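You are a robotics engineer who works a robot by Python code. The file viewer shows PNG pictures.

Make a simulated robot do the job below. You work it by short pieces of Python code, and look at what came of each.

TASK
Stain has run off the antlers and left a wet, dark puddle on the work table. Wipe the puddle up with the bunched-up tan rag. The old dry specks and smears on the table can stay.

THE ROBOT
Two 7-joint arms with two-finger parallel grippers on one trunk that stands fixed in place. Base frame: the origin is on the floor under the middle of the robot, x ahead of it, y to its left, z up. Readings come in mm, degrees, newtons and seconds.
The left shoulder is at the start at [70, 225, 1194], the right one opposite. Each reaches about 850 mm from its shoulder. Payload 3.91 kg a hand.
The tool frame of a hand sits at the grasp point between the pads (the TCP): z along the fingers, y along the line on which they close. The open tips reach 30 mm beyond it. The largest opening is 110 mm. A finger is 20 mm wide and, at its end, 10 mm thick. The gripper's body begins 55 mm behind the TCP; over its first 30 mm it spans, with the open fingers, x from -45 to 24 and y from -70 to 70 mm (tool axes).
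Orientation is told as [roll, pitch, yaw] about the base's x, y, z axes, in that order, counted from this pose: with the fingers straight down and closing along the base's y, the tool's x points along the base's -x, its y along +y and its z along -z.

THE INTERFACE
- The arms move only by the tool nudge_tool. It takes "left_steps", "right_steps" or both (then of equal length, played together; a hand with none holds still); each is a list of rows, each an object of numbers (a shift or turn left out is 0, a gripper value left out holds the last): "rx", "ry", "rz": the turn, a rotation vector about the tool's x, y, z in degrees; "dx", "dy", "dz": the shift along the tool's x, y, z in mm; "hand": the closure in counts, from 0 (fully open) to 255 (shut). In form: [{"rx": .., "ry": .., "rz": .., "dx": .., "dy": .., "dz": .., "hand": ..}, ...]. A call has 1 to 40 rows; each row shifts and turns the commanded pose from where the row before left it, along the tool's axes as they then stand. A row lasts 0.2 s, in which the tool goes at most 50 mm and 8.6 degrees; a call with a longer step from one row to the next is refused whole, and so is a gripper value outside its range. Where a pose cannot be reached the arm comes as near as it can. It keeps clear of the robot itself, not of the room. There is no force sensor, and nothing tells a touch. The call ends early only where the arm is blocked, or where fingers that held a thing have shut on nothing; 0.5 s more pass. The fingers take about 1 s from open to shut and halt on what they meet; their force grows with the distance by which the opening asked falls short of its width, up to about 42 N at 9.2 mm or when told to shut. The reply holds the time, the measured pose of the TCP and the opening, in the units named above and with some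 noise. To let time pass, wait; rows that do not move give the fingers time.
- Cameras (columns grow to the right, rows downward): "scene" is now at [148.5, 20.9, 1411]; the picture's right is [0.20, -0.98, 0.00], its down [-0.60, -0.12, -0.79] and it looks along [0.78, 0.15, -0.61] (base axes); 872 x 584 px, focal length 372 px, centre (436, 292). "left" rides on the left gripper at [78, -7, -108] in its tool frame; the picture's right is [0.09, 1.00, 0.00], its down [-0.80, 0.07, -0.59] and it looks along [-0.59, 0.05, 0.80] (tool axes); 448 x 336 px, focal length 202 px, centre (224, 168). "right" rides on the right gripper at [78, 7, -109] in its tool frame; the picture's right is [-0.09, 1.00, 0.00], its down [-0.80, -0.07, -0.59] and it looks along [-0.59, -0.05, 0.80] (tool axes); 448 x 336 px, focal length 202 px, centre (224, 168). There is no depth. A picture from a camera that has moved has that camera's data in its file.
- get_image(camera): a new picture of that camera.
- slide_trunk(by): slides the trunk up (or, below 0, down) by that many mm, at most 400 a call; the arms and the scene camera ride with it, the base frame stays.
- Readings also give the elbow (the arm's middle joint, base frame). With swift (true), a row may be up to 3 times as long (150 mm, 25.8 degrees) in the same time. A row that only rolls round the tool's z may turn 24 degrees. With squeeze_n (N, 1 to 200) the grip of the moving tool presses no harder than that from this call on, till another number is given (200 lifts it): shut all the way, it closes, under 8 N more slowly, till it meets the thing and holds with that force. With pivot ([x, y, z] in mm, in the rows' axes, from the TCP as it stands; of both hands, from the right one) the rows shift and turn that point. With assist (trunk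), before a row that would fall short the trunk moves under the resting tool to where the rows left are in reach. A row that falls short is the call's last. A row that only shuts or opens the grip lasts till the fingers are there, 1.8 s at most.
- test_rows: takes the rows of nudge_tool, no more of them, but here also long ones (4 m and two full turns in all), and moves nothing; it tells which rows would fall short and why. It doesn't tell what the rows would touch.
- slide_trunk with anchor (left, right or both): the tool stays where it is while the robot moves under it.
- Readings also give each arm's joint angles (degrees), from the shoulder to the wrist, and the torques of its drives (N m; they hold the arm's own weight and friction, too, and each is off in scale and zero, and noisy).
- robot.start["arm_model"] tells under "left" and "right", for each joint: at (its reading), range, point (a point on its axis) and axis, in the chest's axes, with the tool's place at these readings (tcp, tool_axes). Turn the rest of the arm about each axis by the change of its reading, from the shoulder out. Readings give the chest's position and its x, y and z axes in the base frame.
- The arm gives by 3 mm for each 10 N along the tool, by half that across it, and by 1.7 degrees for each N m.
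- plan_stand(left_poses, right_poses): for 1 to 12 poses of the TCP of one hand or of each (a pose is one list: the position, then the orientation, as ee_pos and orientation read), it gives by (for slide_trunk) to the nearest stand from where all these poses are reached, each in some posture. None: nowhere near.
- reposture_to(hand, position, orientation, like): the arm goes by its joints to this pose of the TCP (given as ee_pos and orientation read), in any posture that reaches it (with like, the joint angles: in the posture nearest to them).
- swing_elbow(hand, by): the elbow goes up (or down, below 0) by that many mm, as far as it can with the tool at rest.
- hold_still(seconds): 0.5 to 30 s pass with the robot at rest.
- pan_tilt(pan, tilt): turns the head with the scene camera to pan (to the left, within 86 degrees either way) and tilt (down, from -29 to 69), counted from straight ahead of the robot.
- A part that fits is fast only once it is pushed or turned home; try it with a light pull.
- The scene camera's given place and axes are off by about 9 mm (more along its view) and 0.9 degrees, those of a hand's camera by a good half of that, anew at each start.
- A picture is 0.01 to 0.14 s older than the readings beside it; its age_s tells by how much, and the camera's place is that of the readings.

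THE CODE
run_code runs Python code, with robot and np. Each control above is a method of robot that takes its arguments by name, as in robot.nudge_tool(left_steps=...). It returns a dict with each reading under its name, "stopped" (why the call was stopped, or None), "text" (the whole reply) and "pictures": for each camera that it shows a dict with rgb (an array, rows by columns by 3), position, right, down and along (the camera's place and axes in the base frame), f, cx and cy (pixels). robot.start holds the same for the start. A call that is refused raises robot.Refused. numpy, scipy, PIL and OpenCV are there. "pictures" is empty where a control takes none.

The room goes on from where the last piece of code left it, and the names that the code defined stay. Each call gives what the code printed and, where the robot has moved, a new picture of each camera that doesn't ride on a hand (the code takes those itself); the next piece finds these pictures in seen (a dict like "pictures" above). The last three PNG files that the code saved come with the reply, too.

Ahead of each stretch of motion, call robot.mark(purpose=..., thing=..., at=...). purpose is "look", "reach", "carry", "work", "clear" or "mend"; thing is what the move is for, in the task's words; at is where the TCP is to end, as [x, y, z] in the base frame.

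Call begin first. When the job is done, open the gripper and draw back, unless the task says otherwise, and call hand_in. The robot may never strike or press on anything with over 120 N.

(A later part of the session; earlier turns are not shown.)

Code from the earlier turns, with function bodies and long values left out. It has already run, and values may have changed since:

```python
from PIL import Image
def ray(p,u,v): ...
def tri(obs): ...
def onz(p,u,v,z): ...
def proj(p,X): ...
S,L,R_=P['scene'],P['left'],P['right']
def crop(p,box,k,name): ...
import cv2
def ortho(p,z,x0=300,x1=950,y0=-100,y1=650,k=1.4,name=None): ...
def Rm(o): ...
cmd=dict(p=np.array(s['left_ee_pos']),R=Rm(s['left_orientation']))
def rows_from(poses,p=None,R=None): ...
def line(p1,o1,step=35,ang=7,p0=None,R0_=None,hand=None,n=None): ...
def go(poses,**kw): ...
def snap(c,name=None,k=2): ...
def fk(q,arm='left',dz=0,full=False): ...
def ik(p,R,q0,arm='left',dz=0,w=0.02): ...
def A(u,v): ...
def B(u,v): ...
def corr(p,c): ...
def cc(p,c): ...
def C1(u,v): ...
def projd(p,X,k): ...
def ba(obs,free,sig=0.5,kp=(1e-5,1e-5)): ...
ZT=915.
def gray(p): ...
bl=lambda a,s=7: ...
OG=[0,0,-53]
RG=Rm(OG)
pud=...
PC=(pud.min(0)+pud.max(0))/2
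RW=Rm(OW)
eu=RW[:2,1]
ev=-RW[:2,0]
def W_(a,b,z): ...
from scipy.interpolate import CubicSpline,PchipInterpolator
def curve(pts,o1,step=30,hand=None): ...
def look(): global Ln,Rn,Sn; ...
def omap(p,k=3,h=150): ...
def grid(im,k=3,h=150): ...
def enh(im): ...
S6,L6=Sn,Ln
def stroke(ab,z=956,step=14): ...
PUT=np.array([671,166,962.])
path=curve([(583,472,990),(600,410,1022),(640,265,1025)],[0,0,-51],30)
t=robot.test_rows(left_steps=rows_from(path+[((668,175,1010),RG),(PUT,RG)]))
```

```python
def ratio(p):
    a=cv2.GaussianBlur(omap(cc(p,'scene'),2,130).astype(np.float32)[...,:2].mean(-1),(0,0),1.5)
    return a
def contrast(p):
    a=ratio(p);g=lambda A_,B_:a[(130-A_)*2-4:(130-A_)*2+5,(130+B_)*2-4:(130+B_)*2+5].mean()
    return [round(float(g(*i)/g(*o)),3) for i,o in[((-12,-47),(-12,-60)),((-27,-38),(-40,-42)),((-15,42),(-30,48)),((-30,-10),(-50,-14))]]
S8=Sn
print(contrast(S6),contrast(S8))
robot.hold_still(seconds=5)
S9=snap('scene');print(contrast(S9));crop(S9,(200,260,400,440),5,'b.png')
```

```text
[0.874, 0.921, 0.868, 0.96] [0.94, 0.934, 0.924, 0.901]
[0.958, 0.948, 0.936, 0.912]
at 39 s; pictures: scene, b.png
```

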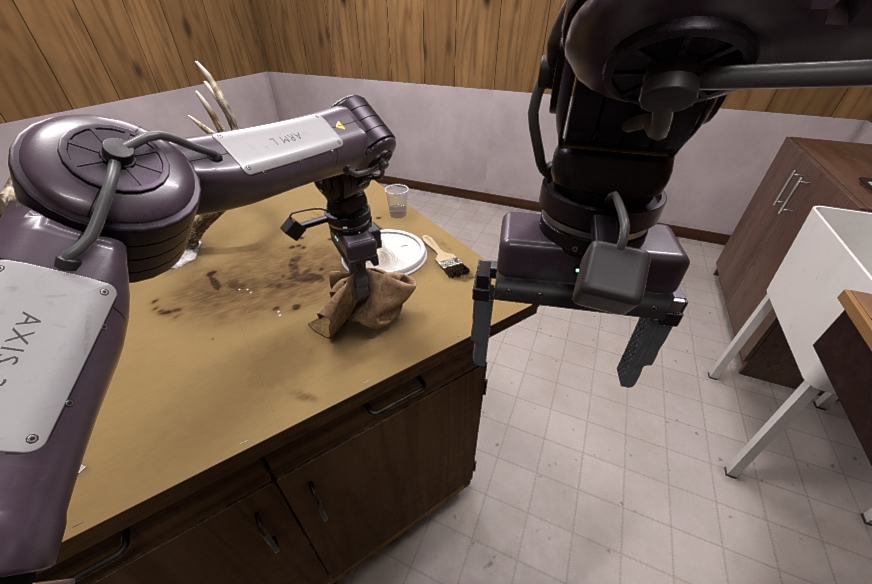

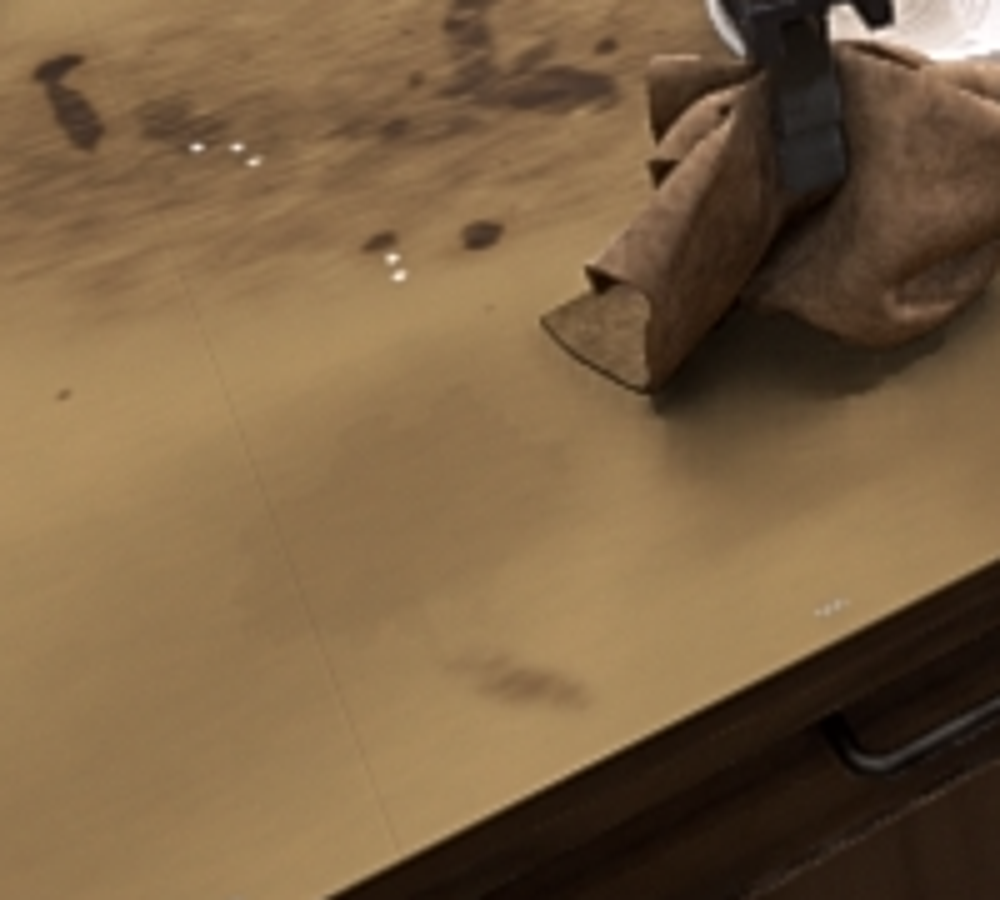

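```python
PUT=np.array([670,157,964.])
path=curve([(664,185,1015),(670,160,988),PUT],OG,22)
t=robot.test_rows(left_steps=rows_from(path));print(len(path),t['text'])
if t['text'].startswith('every row'):
    robot.mark(purpose='carry',thing='bunched-up tan rag',at=PUT.tolist())
    r=go(path)
    robot.mark(purpose='clear',thing='bunched-up tan rag',at=[560,250,1100])
    r=robot.nudge_tool(left_steps=[{'hand':60}]);print(r['left_finger_gap'],r['stopped'])
    Ln=snap('left','a.png',3);Sn=snap('scene');crop(Sn,(360,240,520,390),6,'b.png')
```

```text
7 every row is in reach
stopped None t 40.6 cmd [670. 157. 964.]
{'left_ee_pos': [671.2, 155.3, 964.6], 'left_orientation': [-0.1, 0.1, -52.7], 'left_finger_gap': 14.2, 'left_joint angles': [103.9, -2.2, -142.6, 32.5, -69.6, 51.5, 75.1], 'left_joint torques': [20.71, 0.79, 2.35, -5.12, 0.43, 0.25, -0.14], 'left_elbow': [363.4, 200.9, 1250.9], "left joints allow a turn about the tool's z of": [250.0, -110.0], 'chest position': [5.5, -0.2, 1194.1]} []
83.7 None
at 43 s; pictures: scene, a.png, b.png
```

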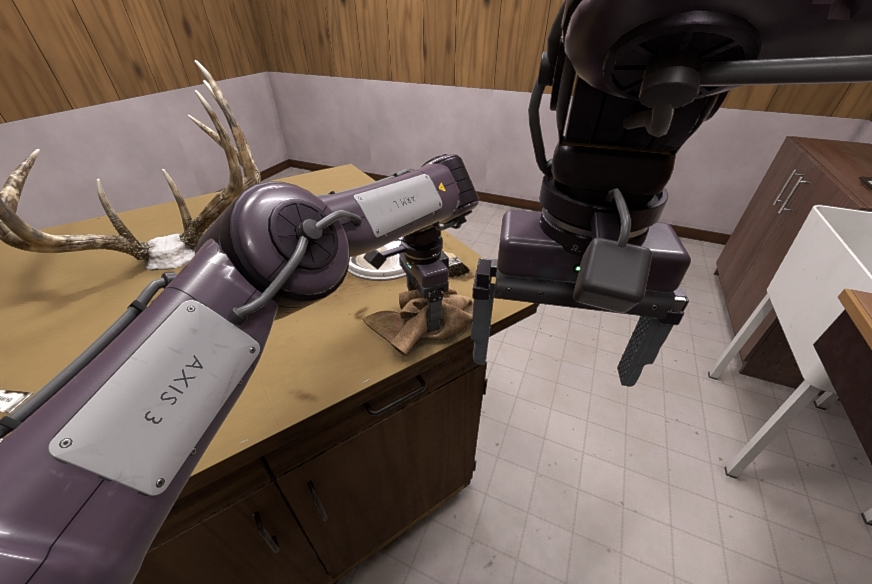

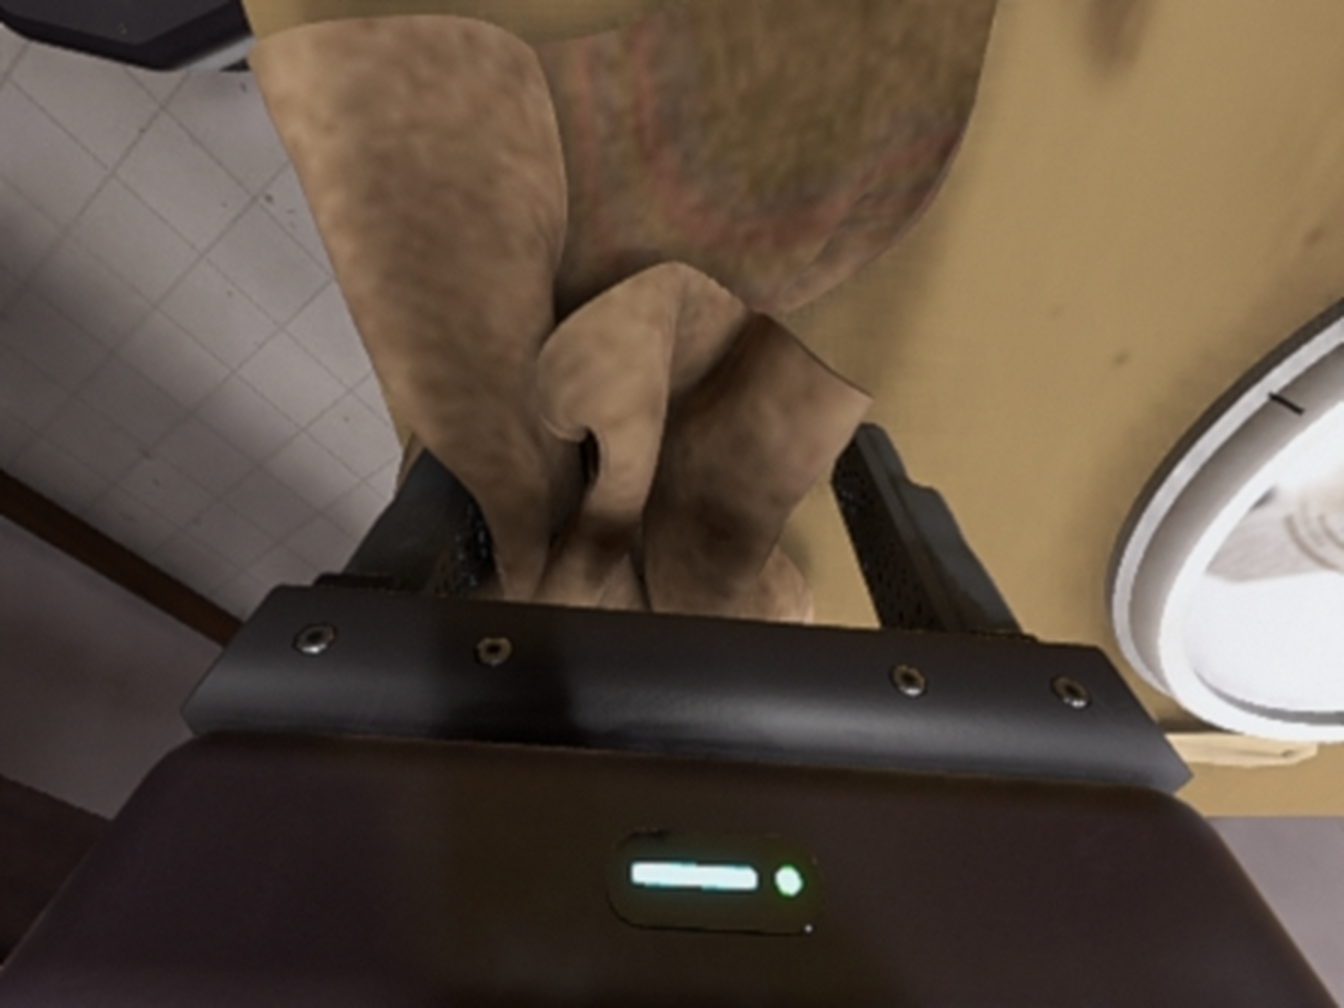

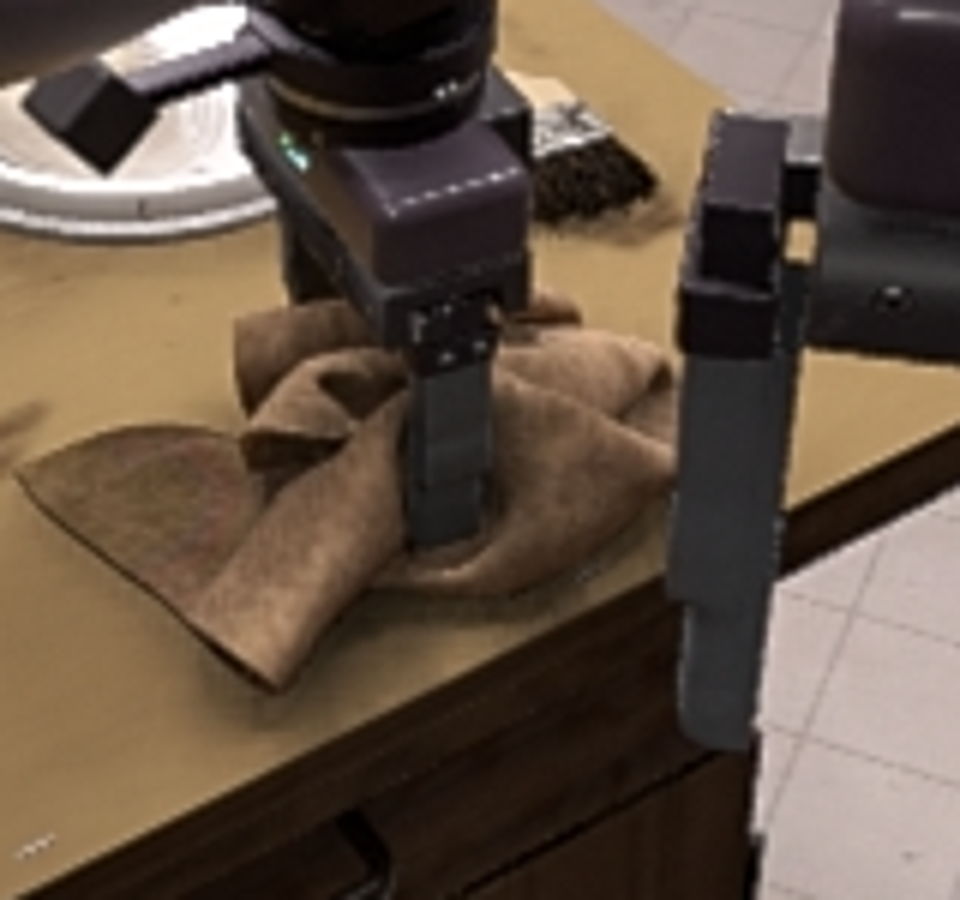

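```python
path=curve([(668,157,1010),(655,165,1055),(610,205,1090),(560,250,1100)],[0,-6,-47],28,hand=0)
t=robot.test_rows(left_steps=rows_from(path));print(len(path),t['text'])
if t['text'].startswith('every row'):
    r=go(path)
    Ln=snap('left','a.png',3);Sn=snap('scene','b.png')
```

```text
9 every row is in reach
stopped None t 45.1 cmd [ 560.  250. 1100.]
{'left_ee_pos': [559.6, 250.8, 1098.8], 'left_orientation': [-0.2, -6.1, -47.0], 'left_finger_gap': 109.7, 'left_joint angles': [132.5, 35.9, -126.7, 83.2, -78.6, 34.6, 84.5], 'left_joint torques': [16.87, -2.25, 6.91, -4.47, 0.43, -0.01, -0.01], 'left_elbow': [264.3, 386.7, 1355.5], "left joints allow a turn about the tool's z of": [260.0, -90.0], 'chest position': [5.7, -0.0, 1195.4]} []
at 45 s; pictures: scene, a.png, b.png
```

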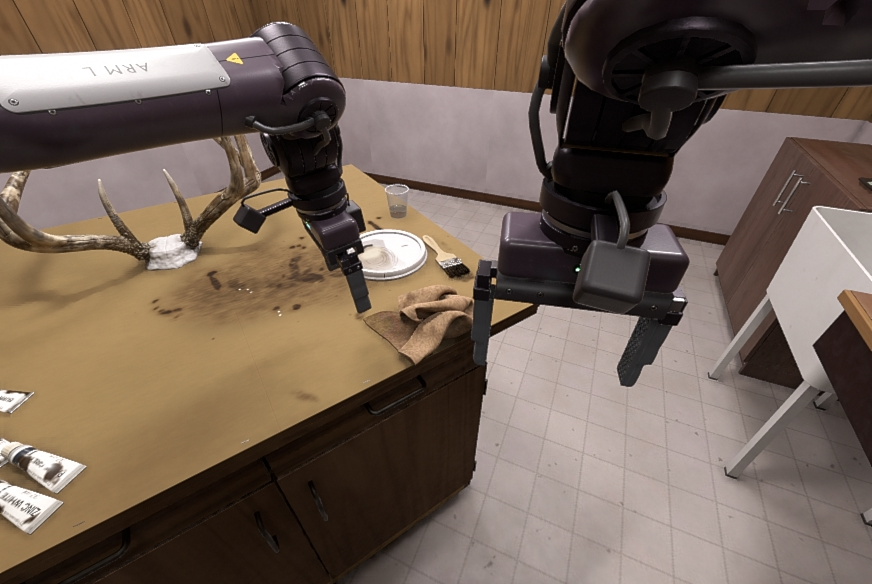

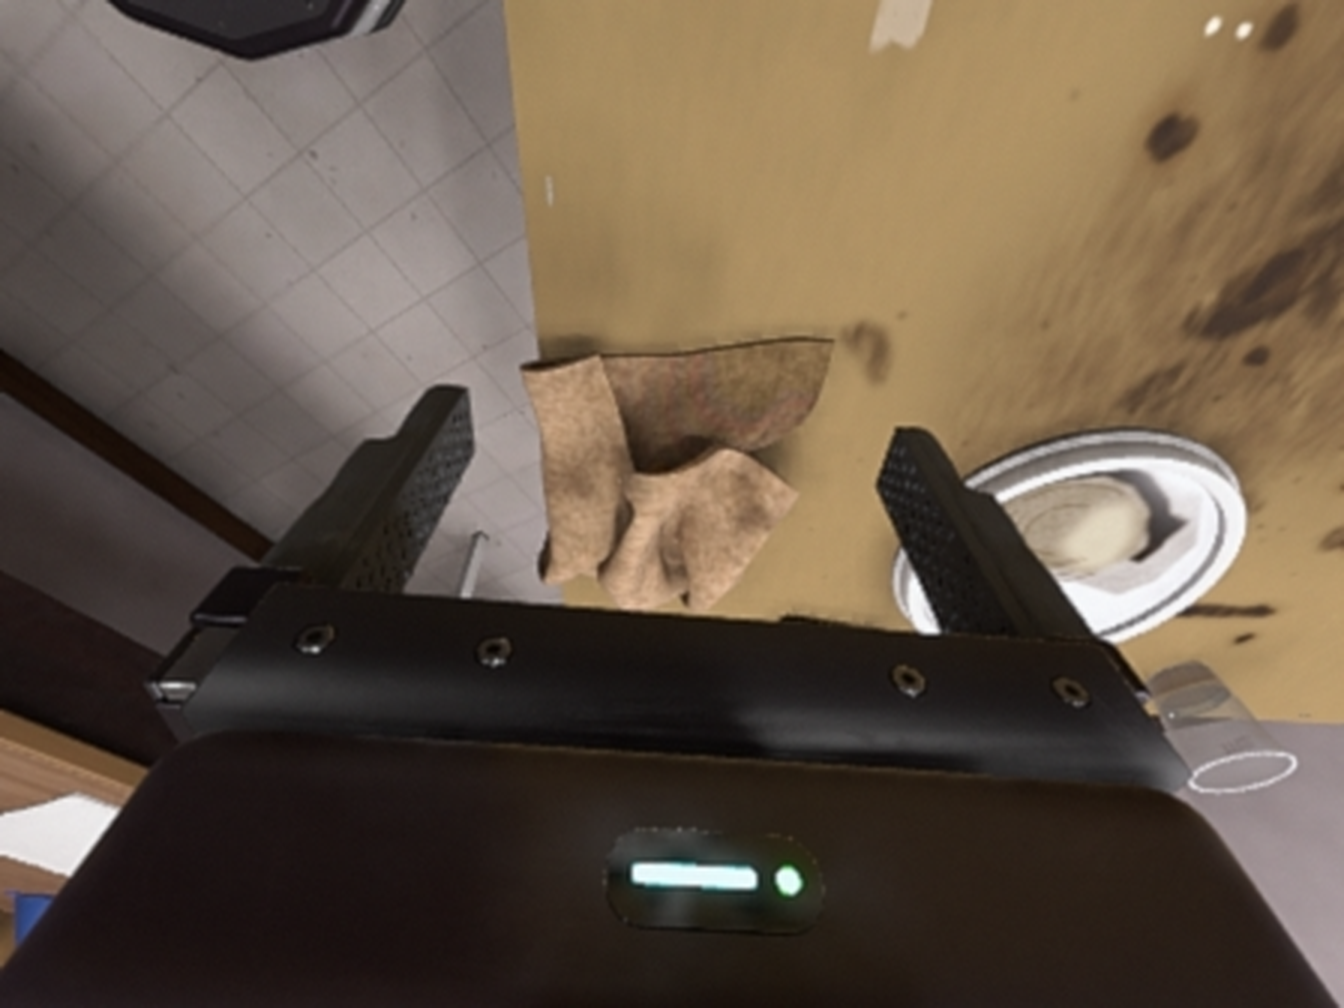

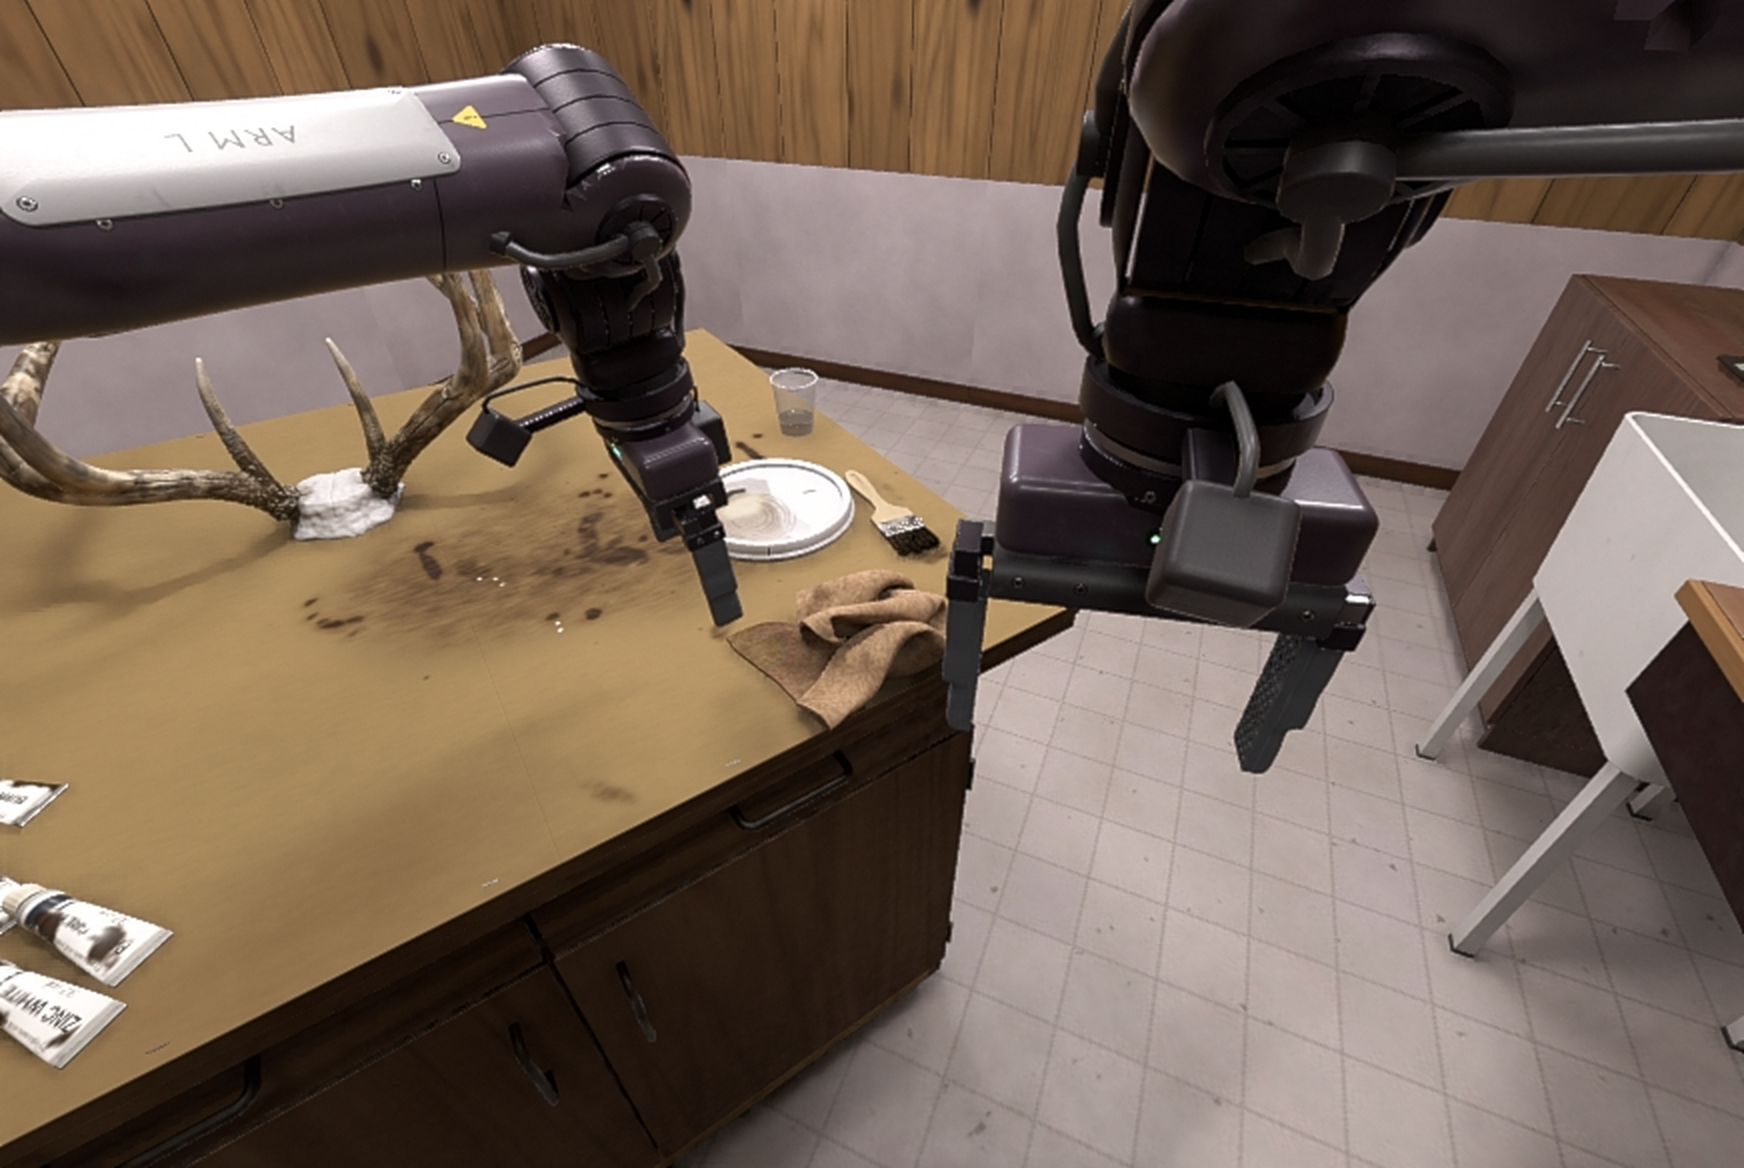

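```python
robot.hold_still(seconds=10)
L9=snap('left');Image.fromarray(np.hstack([Ln['rgb'],L9['rgb']])).resize((1792,672),Image.LANCZOS).save('a.png')
for p in(Ln,L9): print(p['rgb'][3:10,296:304].mean((0,1)),p['rgb'][3:10,280:288].mean((0,1)))
```

```text
[196.48214286 176.69642857 151.46428571] [168.96428571 140.46428571  96.67857143]
[191.55357143 171.76785714 147.19642857] [163.92857143 136.30357143  93.67857143]
at 55 s; pictures: scene, a.png
```

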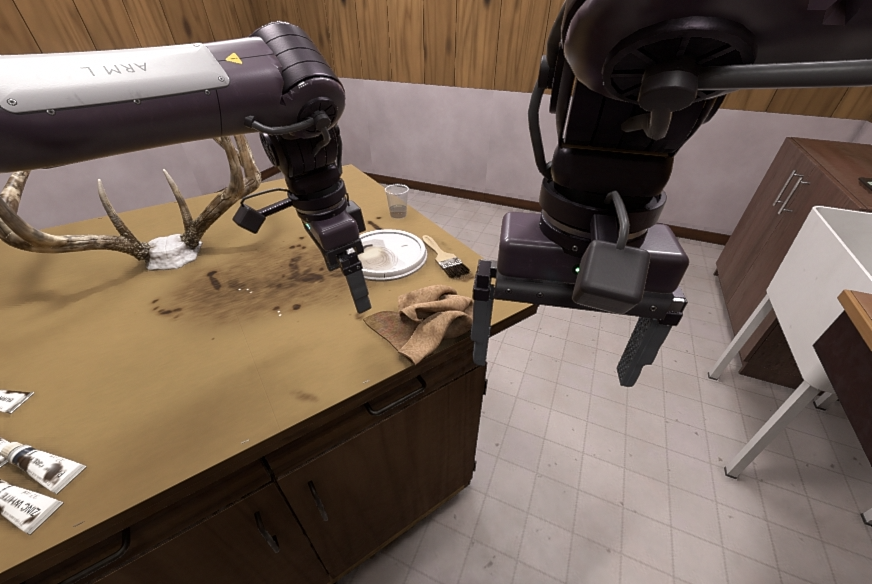

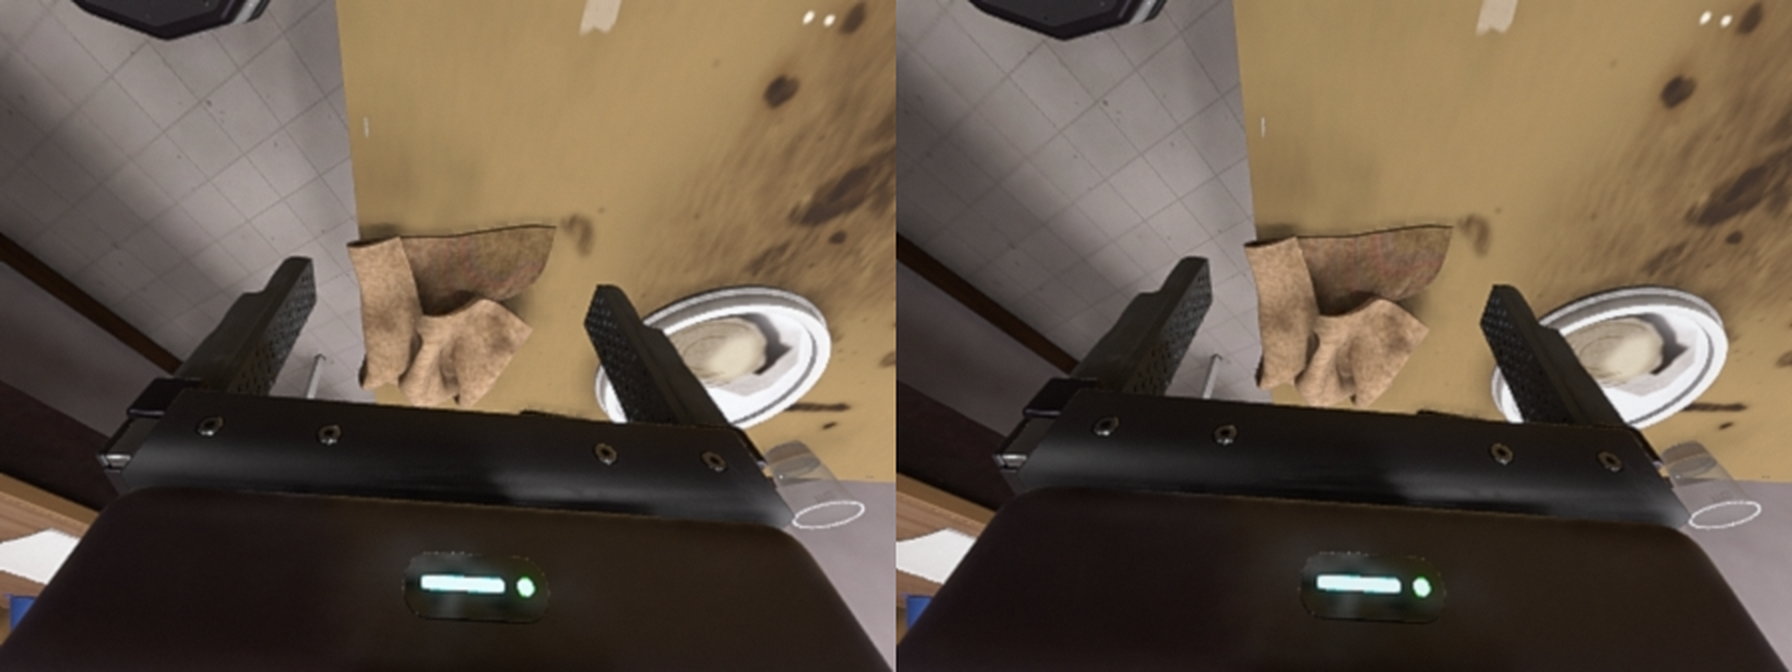

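```python
robot.hold_still(seconds=20)
L10=snap('left');Image.fromarray(np.hstack([L9['rgb'],L10['rgb']])).resize((1792,672),Image.LANCZOS).save('a.png')
for p in(L9,L10): print(p['rgb'][3:10,296:304].mean((0,1)),p['rgb'][3:10,280:288].mean((0,1)))
a=np.mean([omap(cc(snap('scene'),'scene')).astype(np.float32) for i in range(6)],0)
h=a/cv2.GaussianBlur(a,(0,0),30)
Image.fromarray(grid(np.clip(128+(h-1)*1500,0,255).astype(np.uint8))).save('b.png')
```

```text
[191.55357143 171.76785714 147.19642857] [163.92857143 136.30357143  93.67857143]
[155.66071429 129.23214286  87.92857143] [161.94642857 134.94642857  92.28571429]
at 75 s; pictures: scene, a.png, b.png
```

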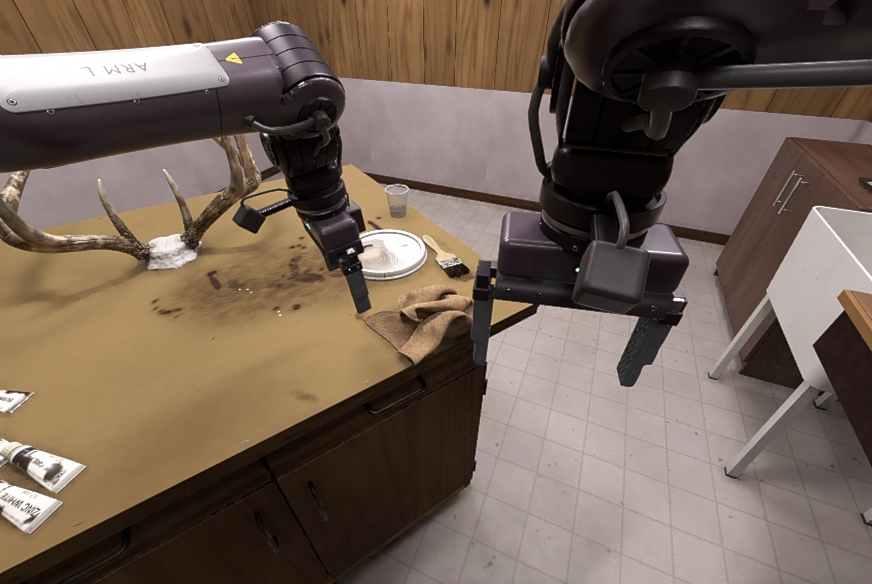

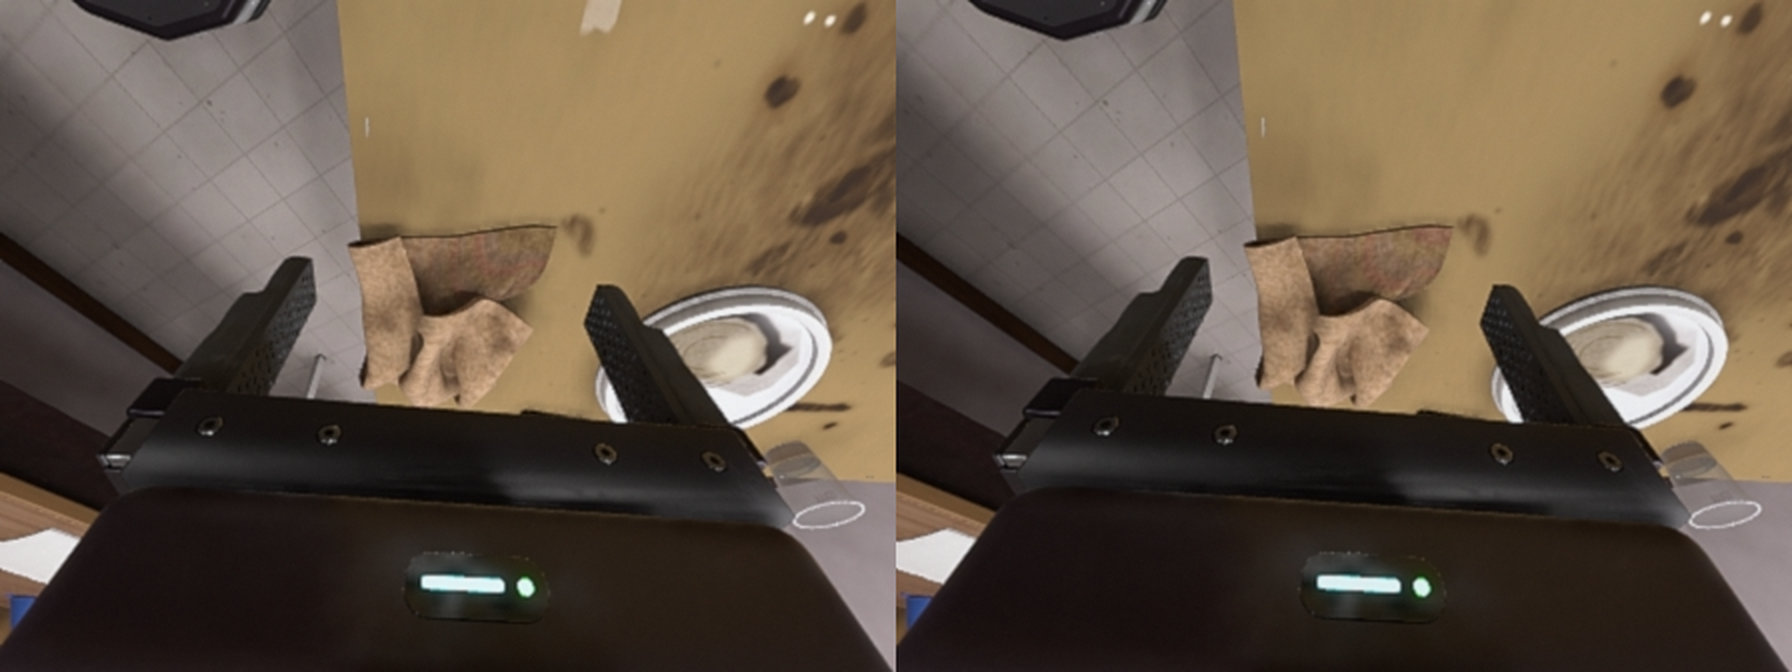

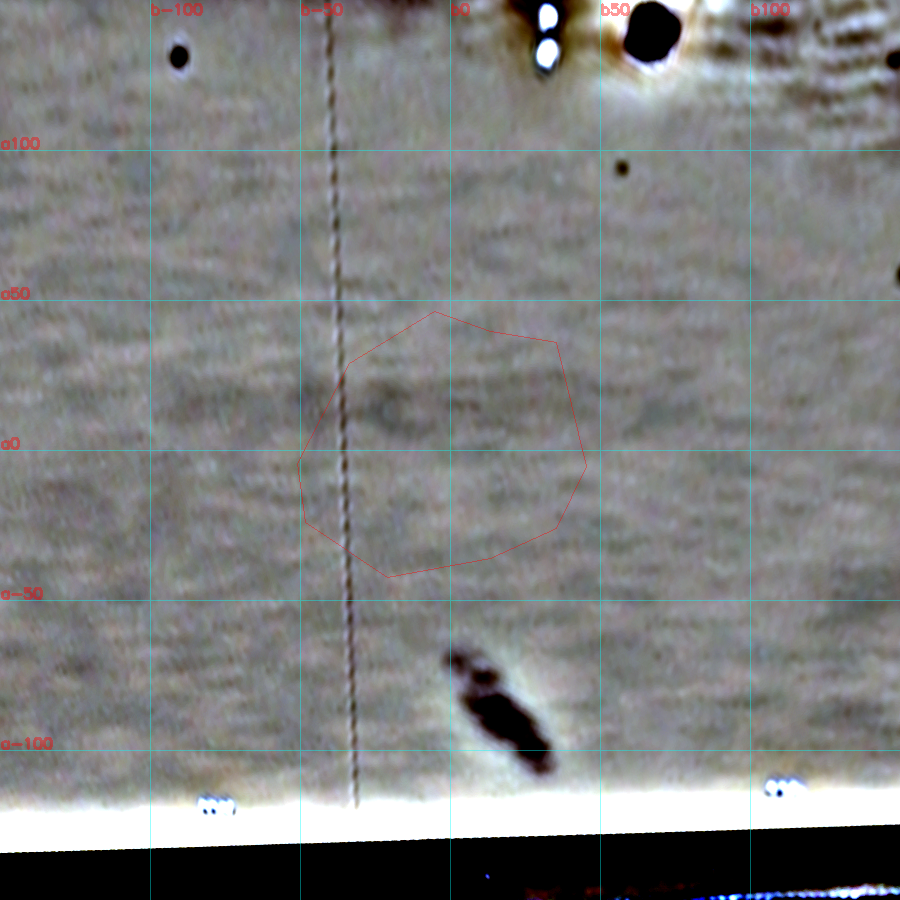

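Request:
hand_in()

```text
Handed in.
```

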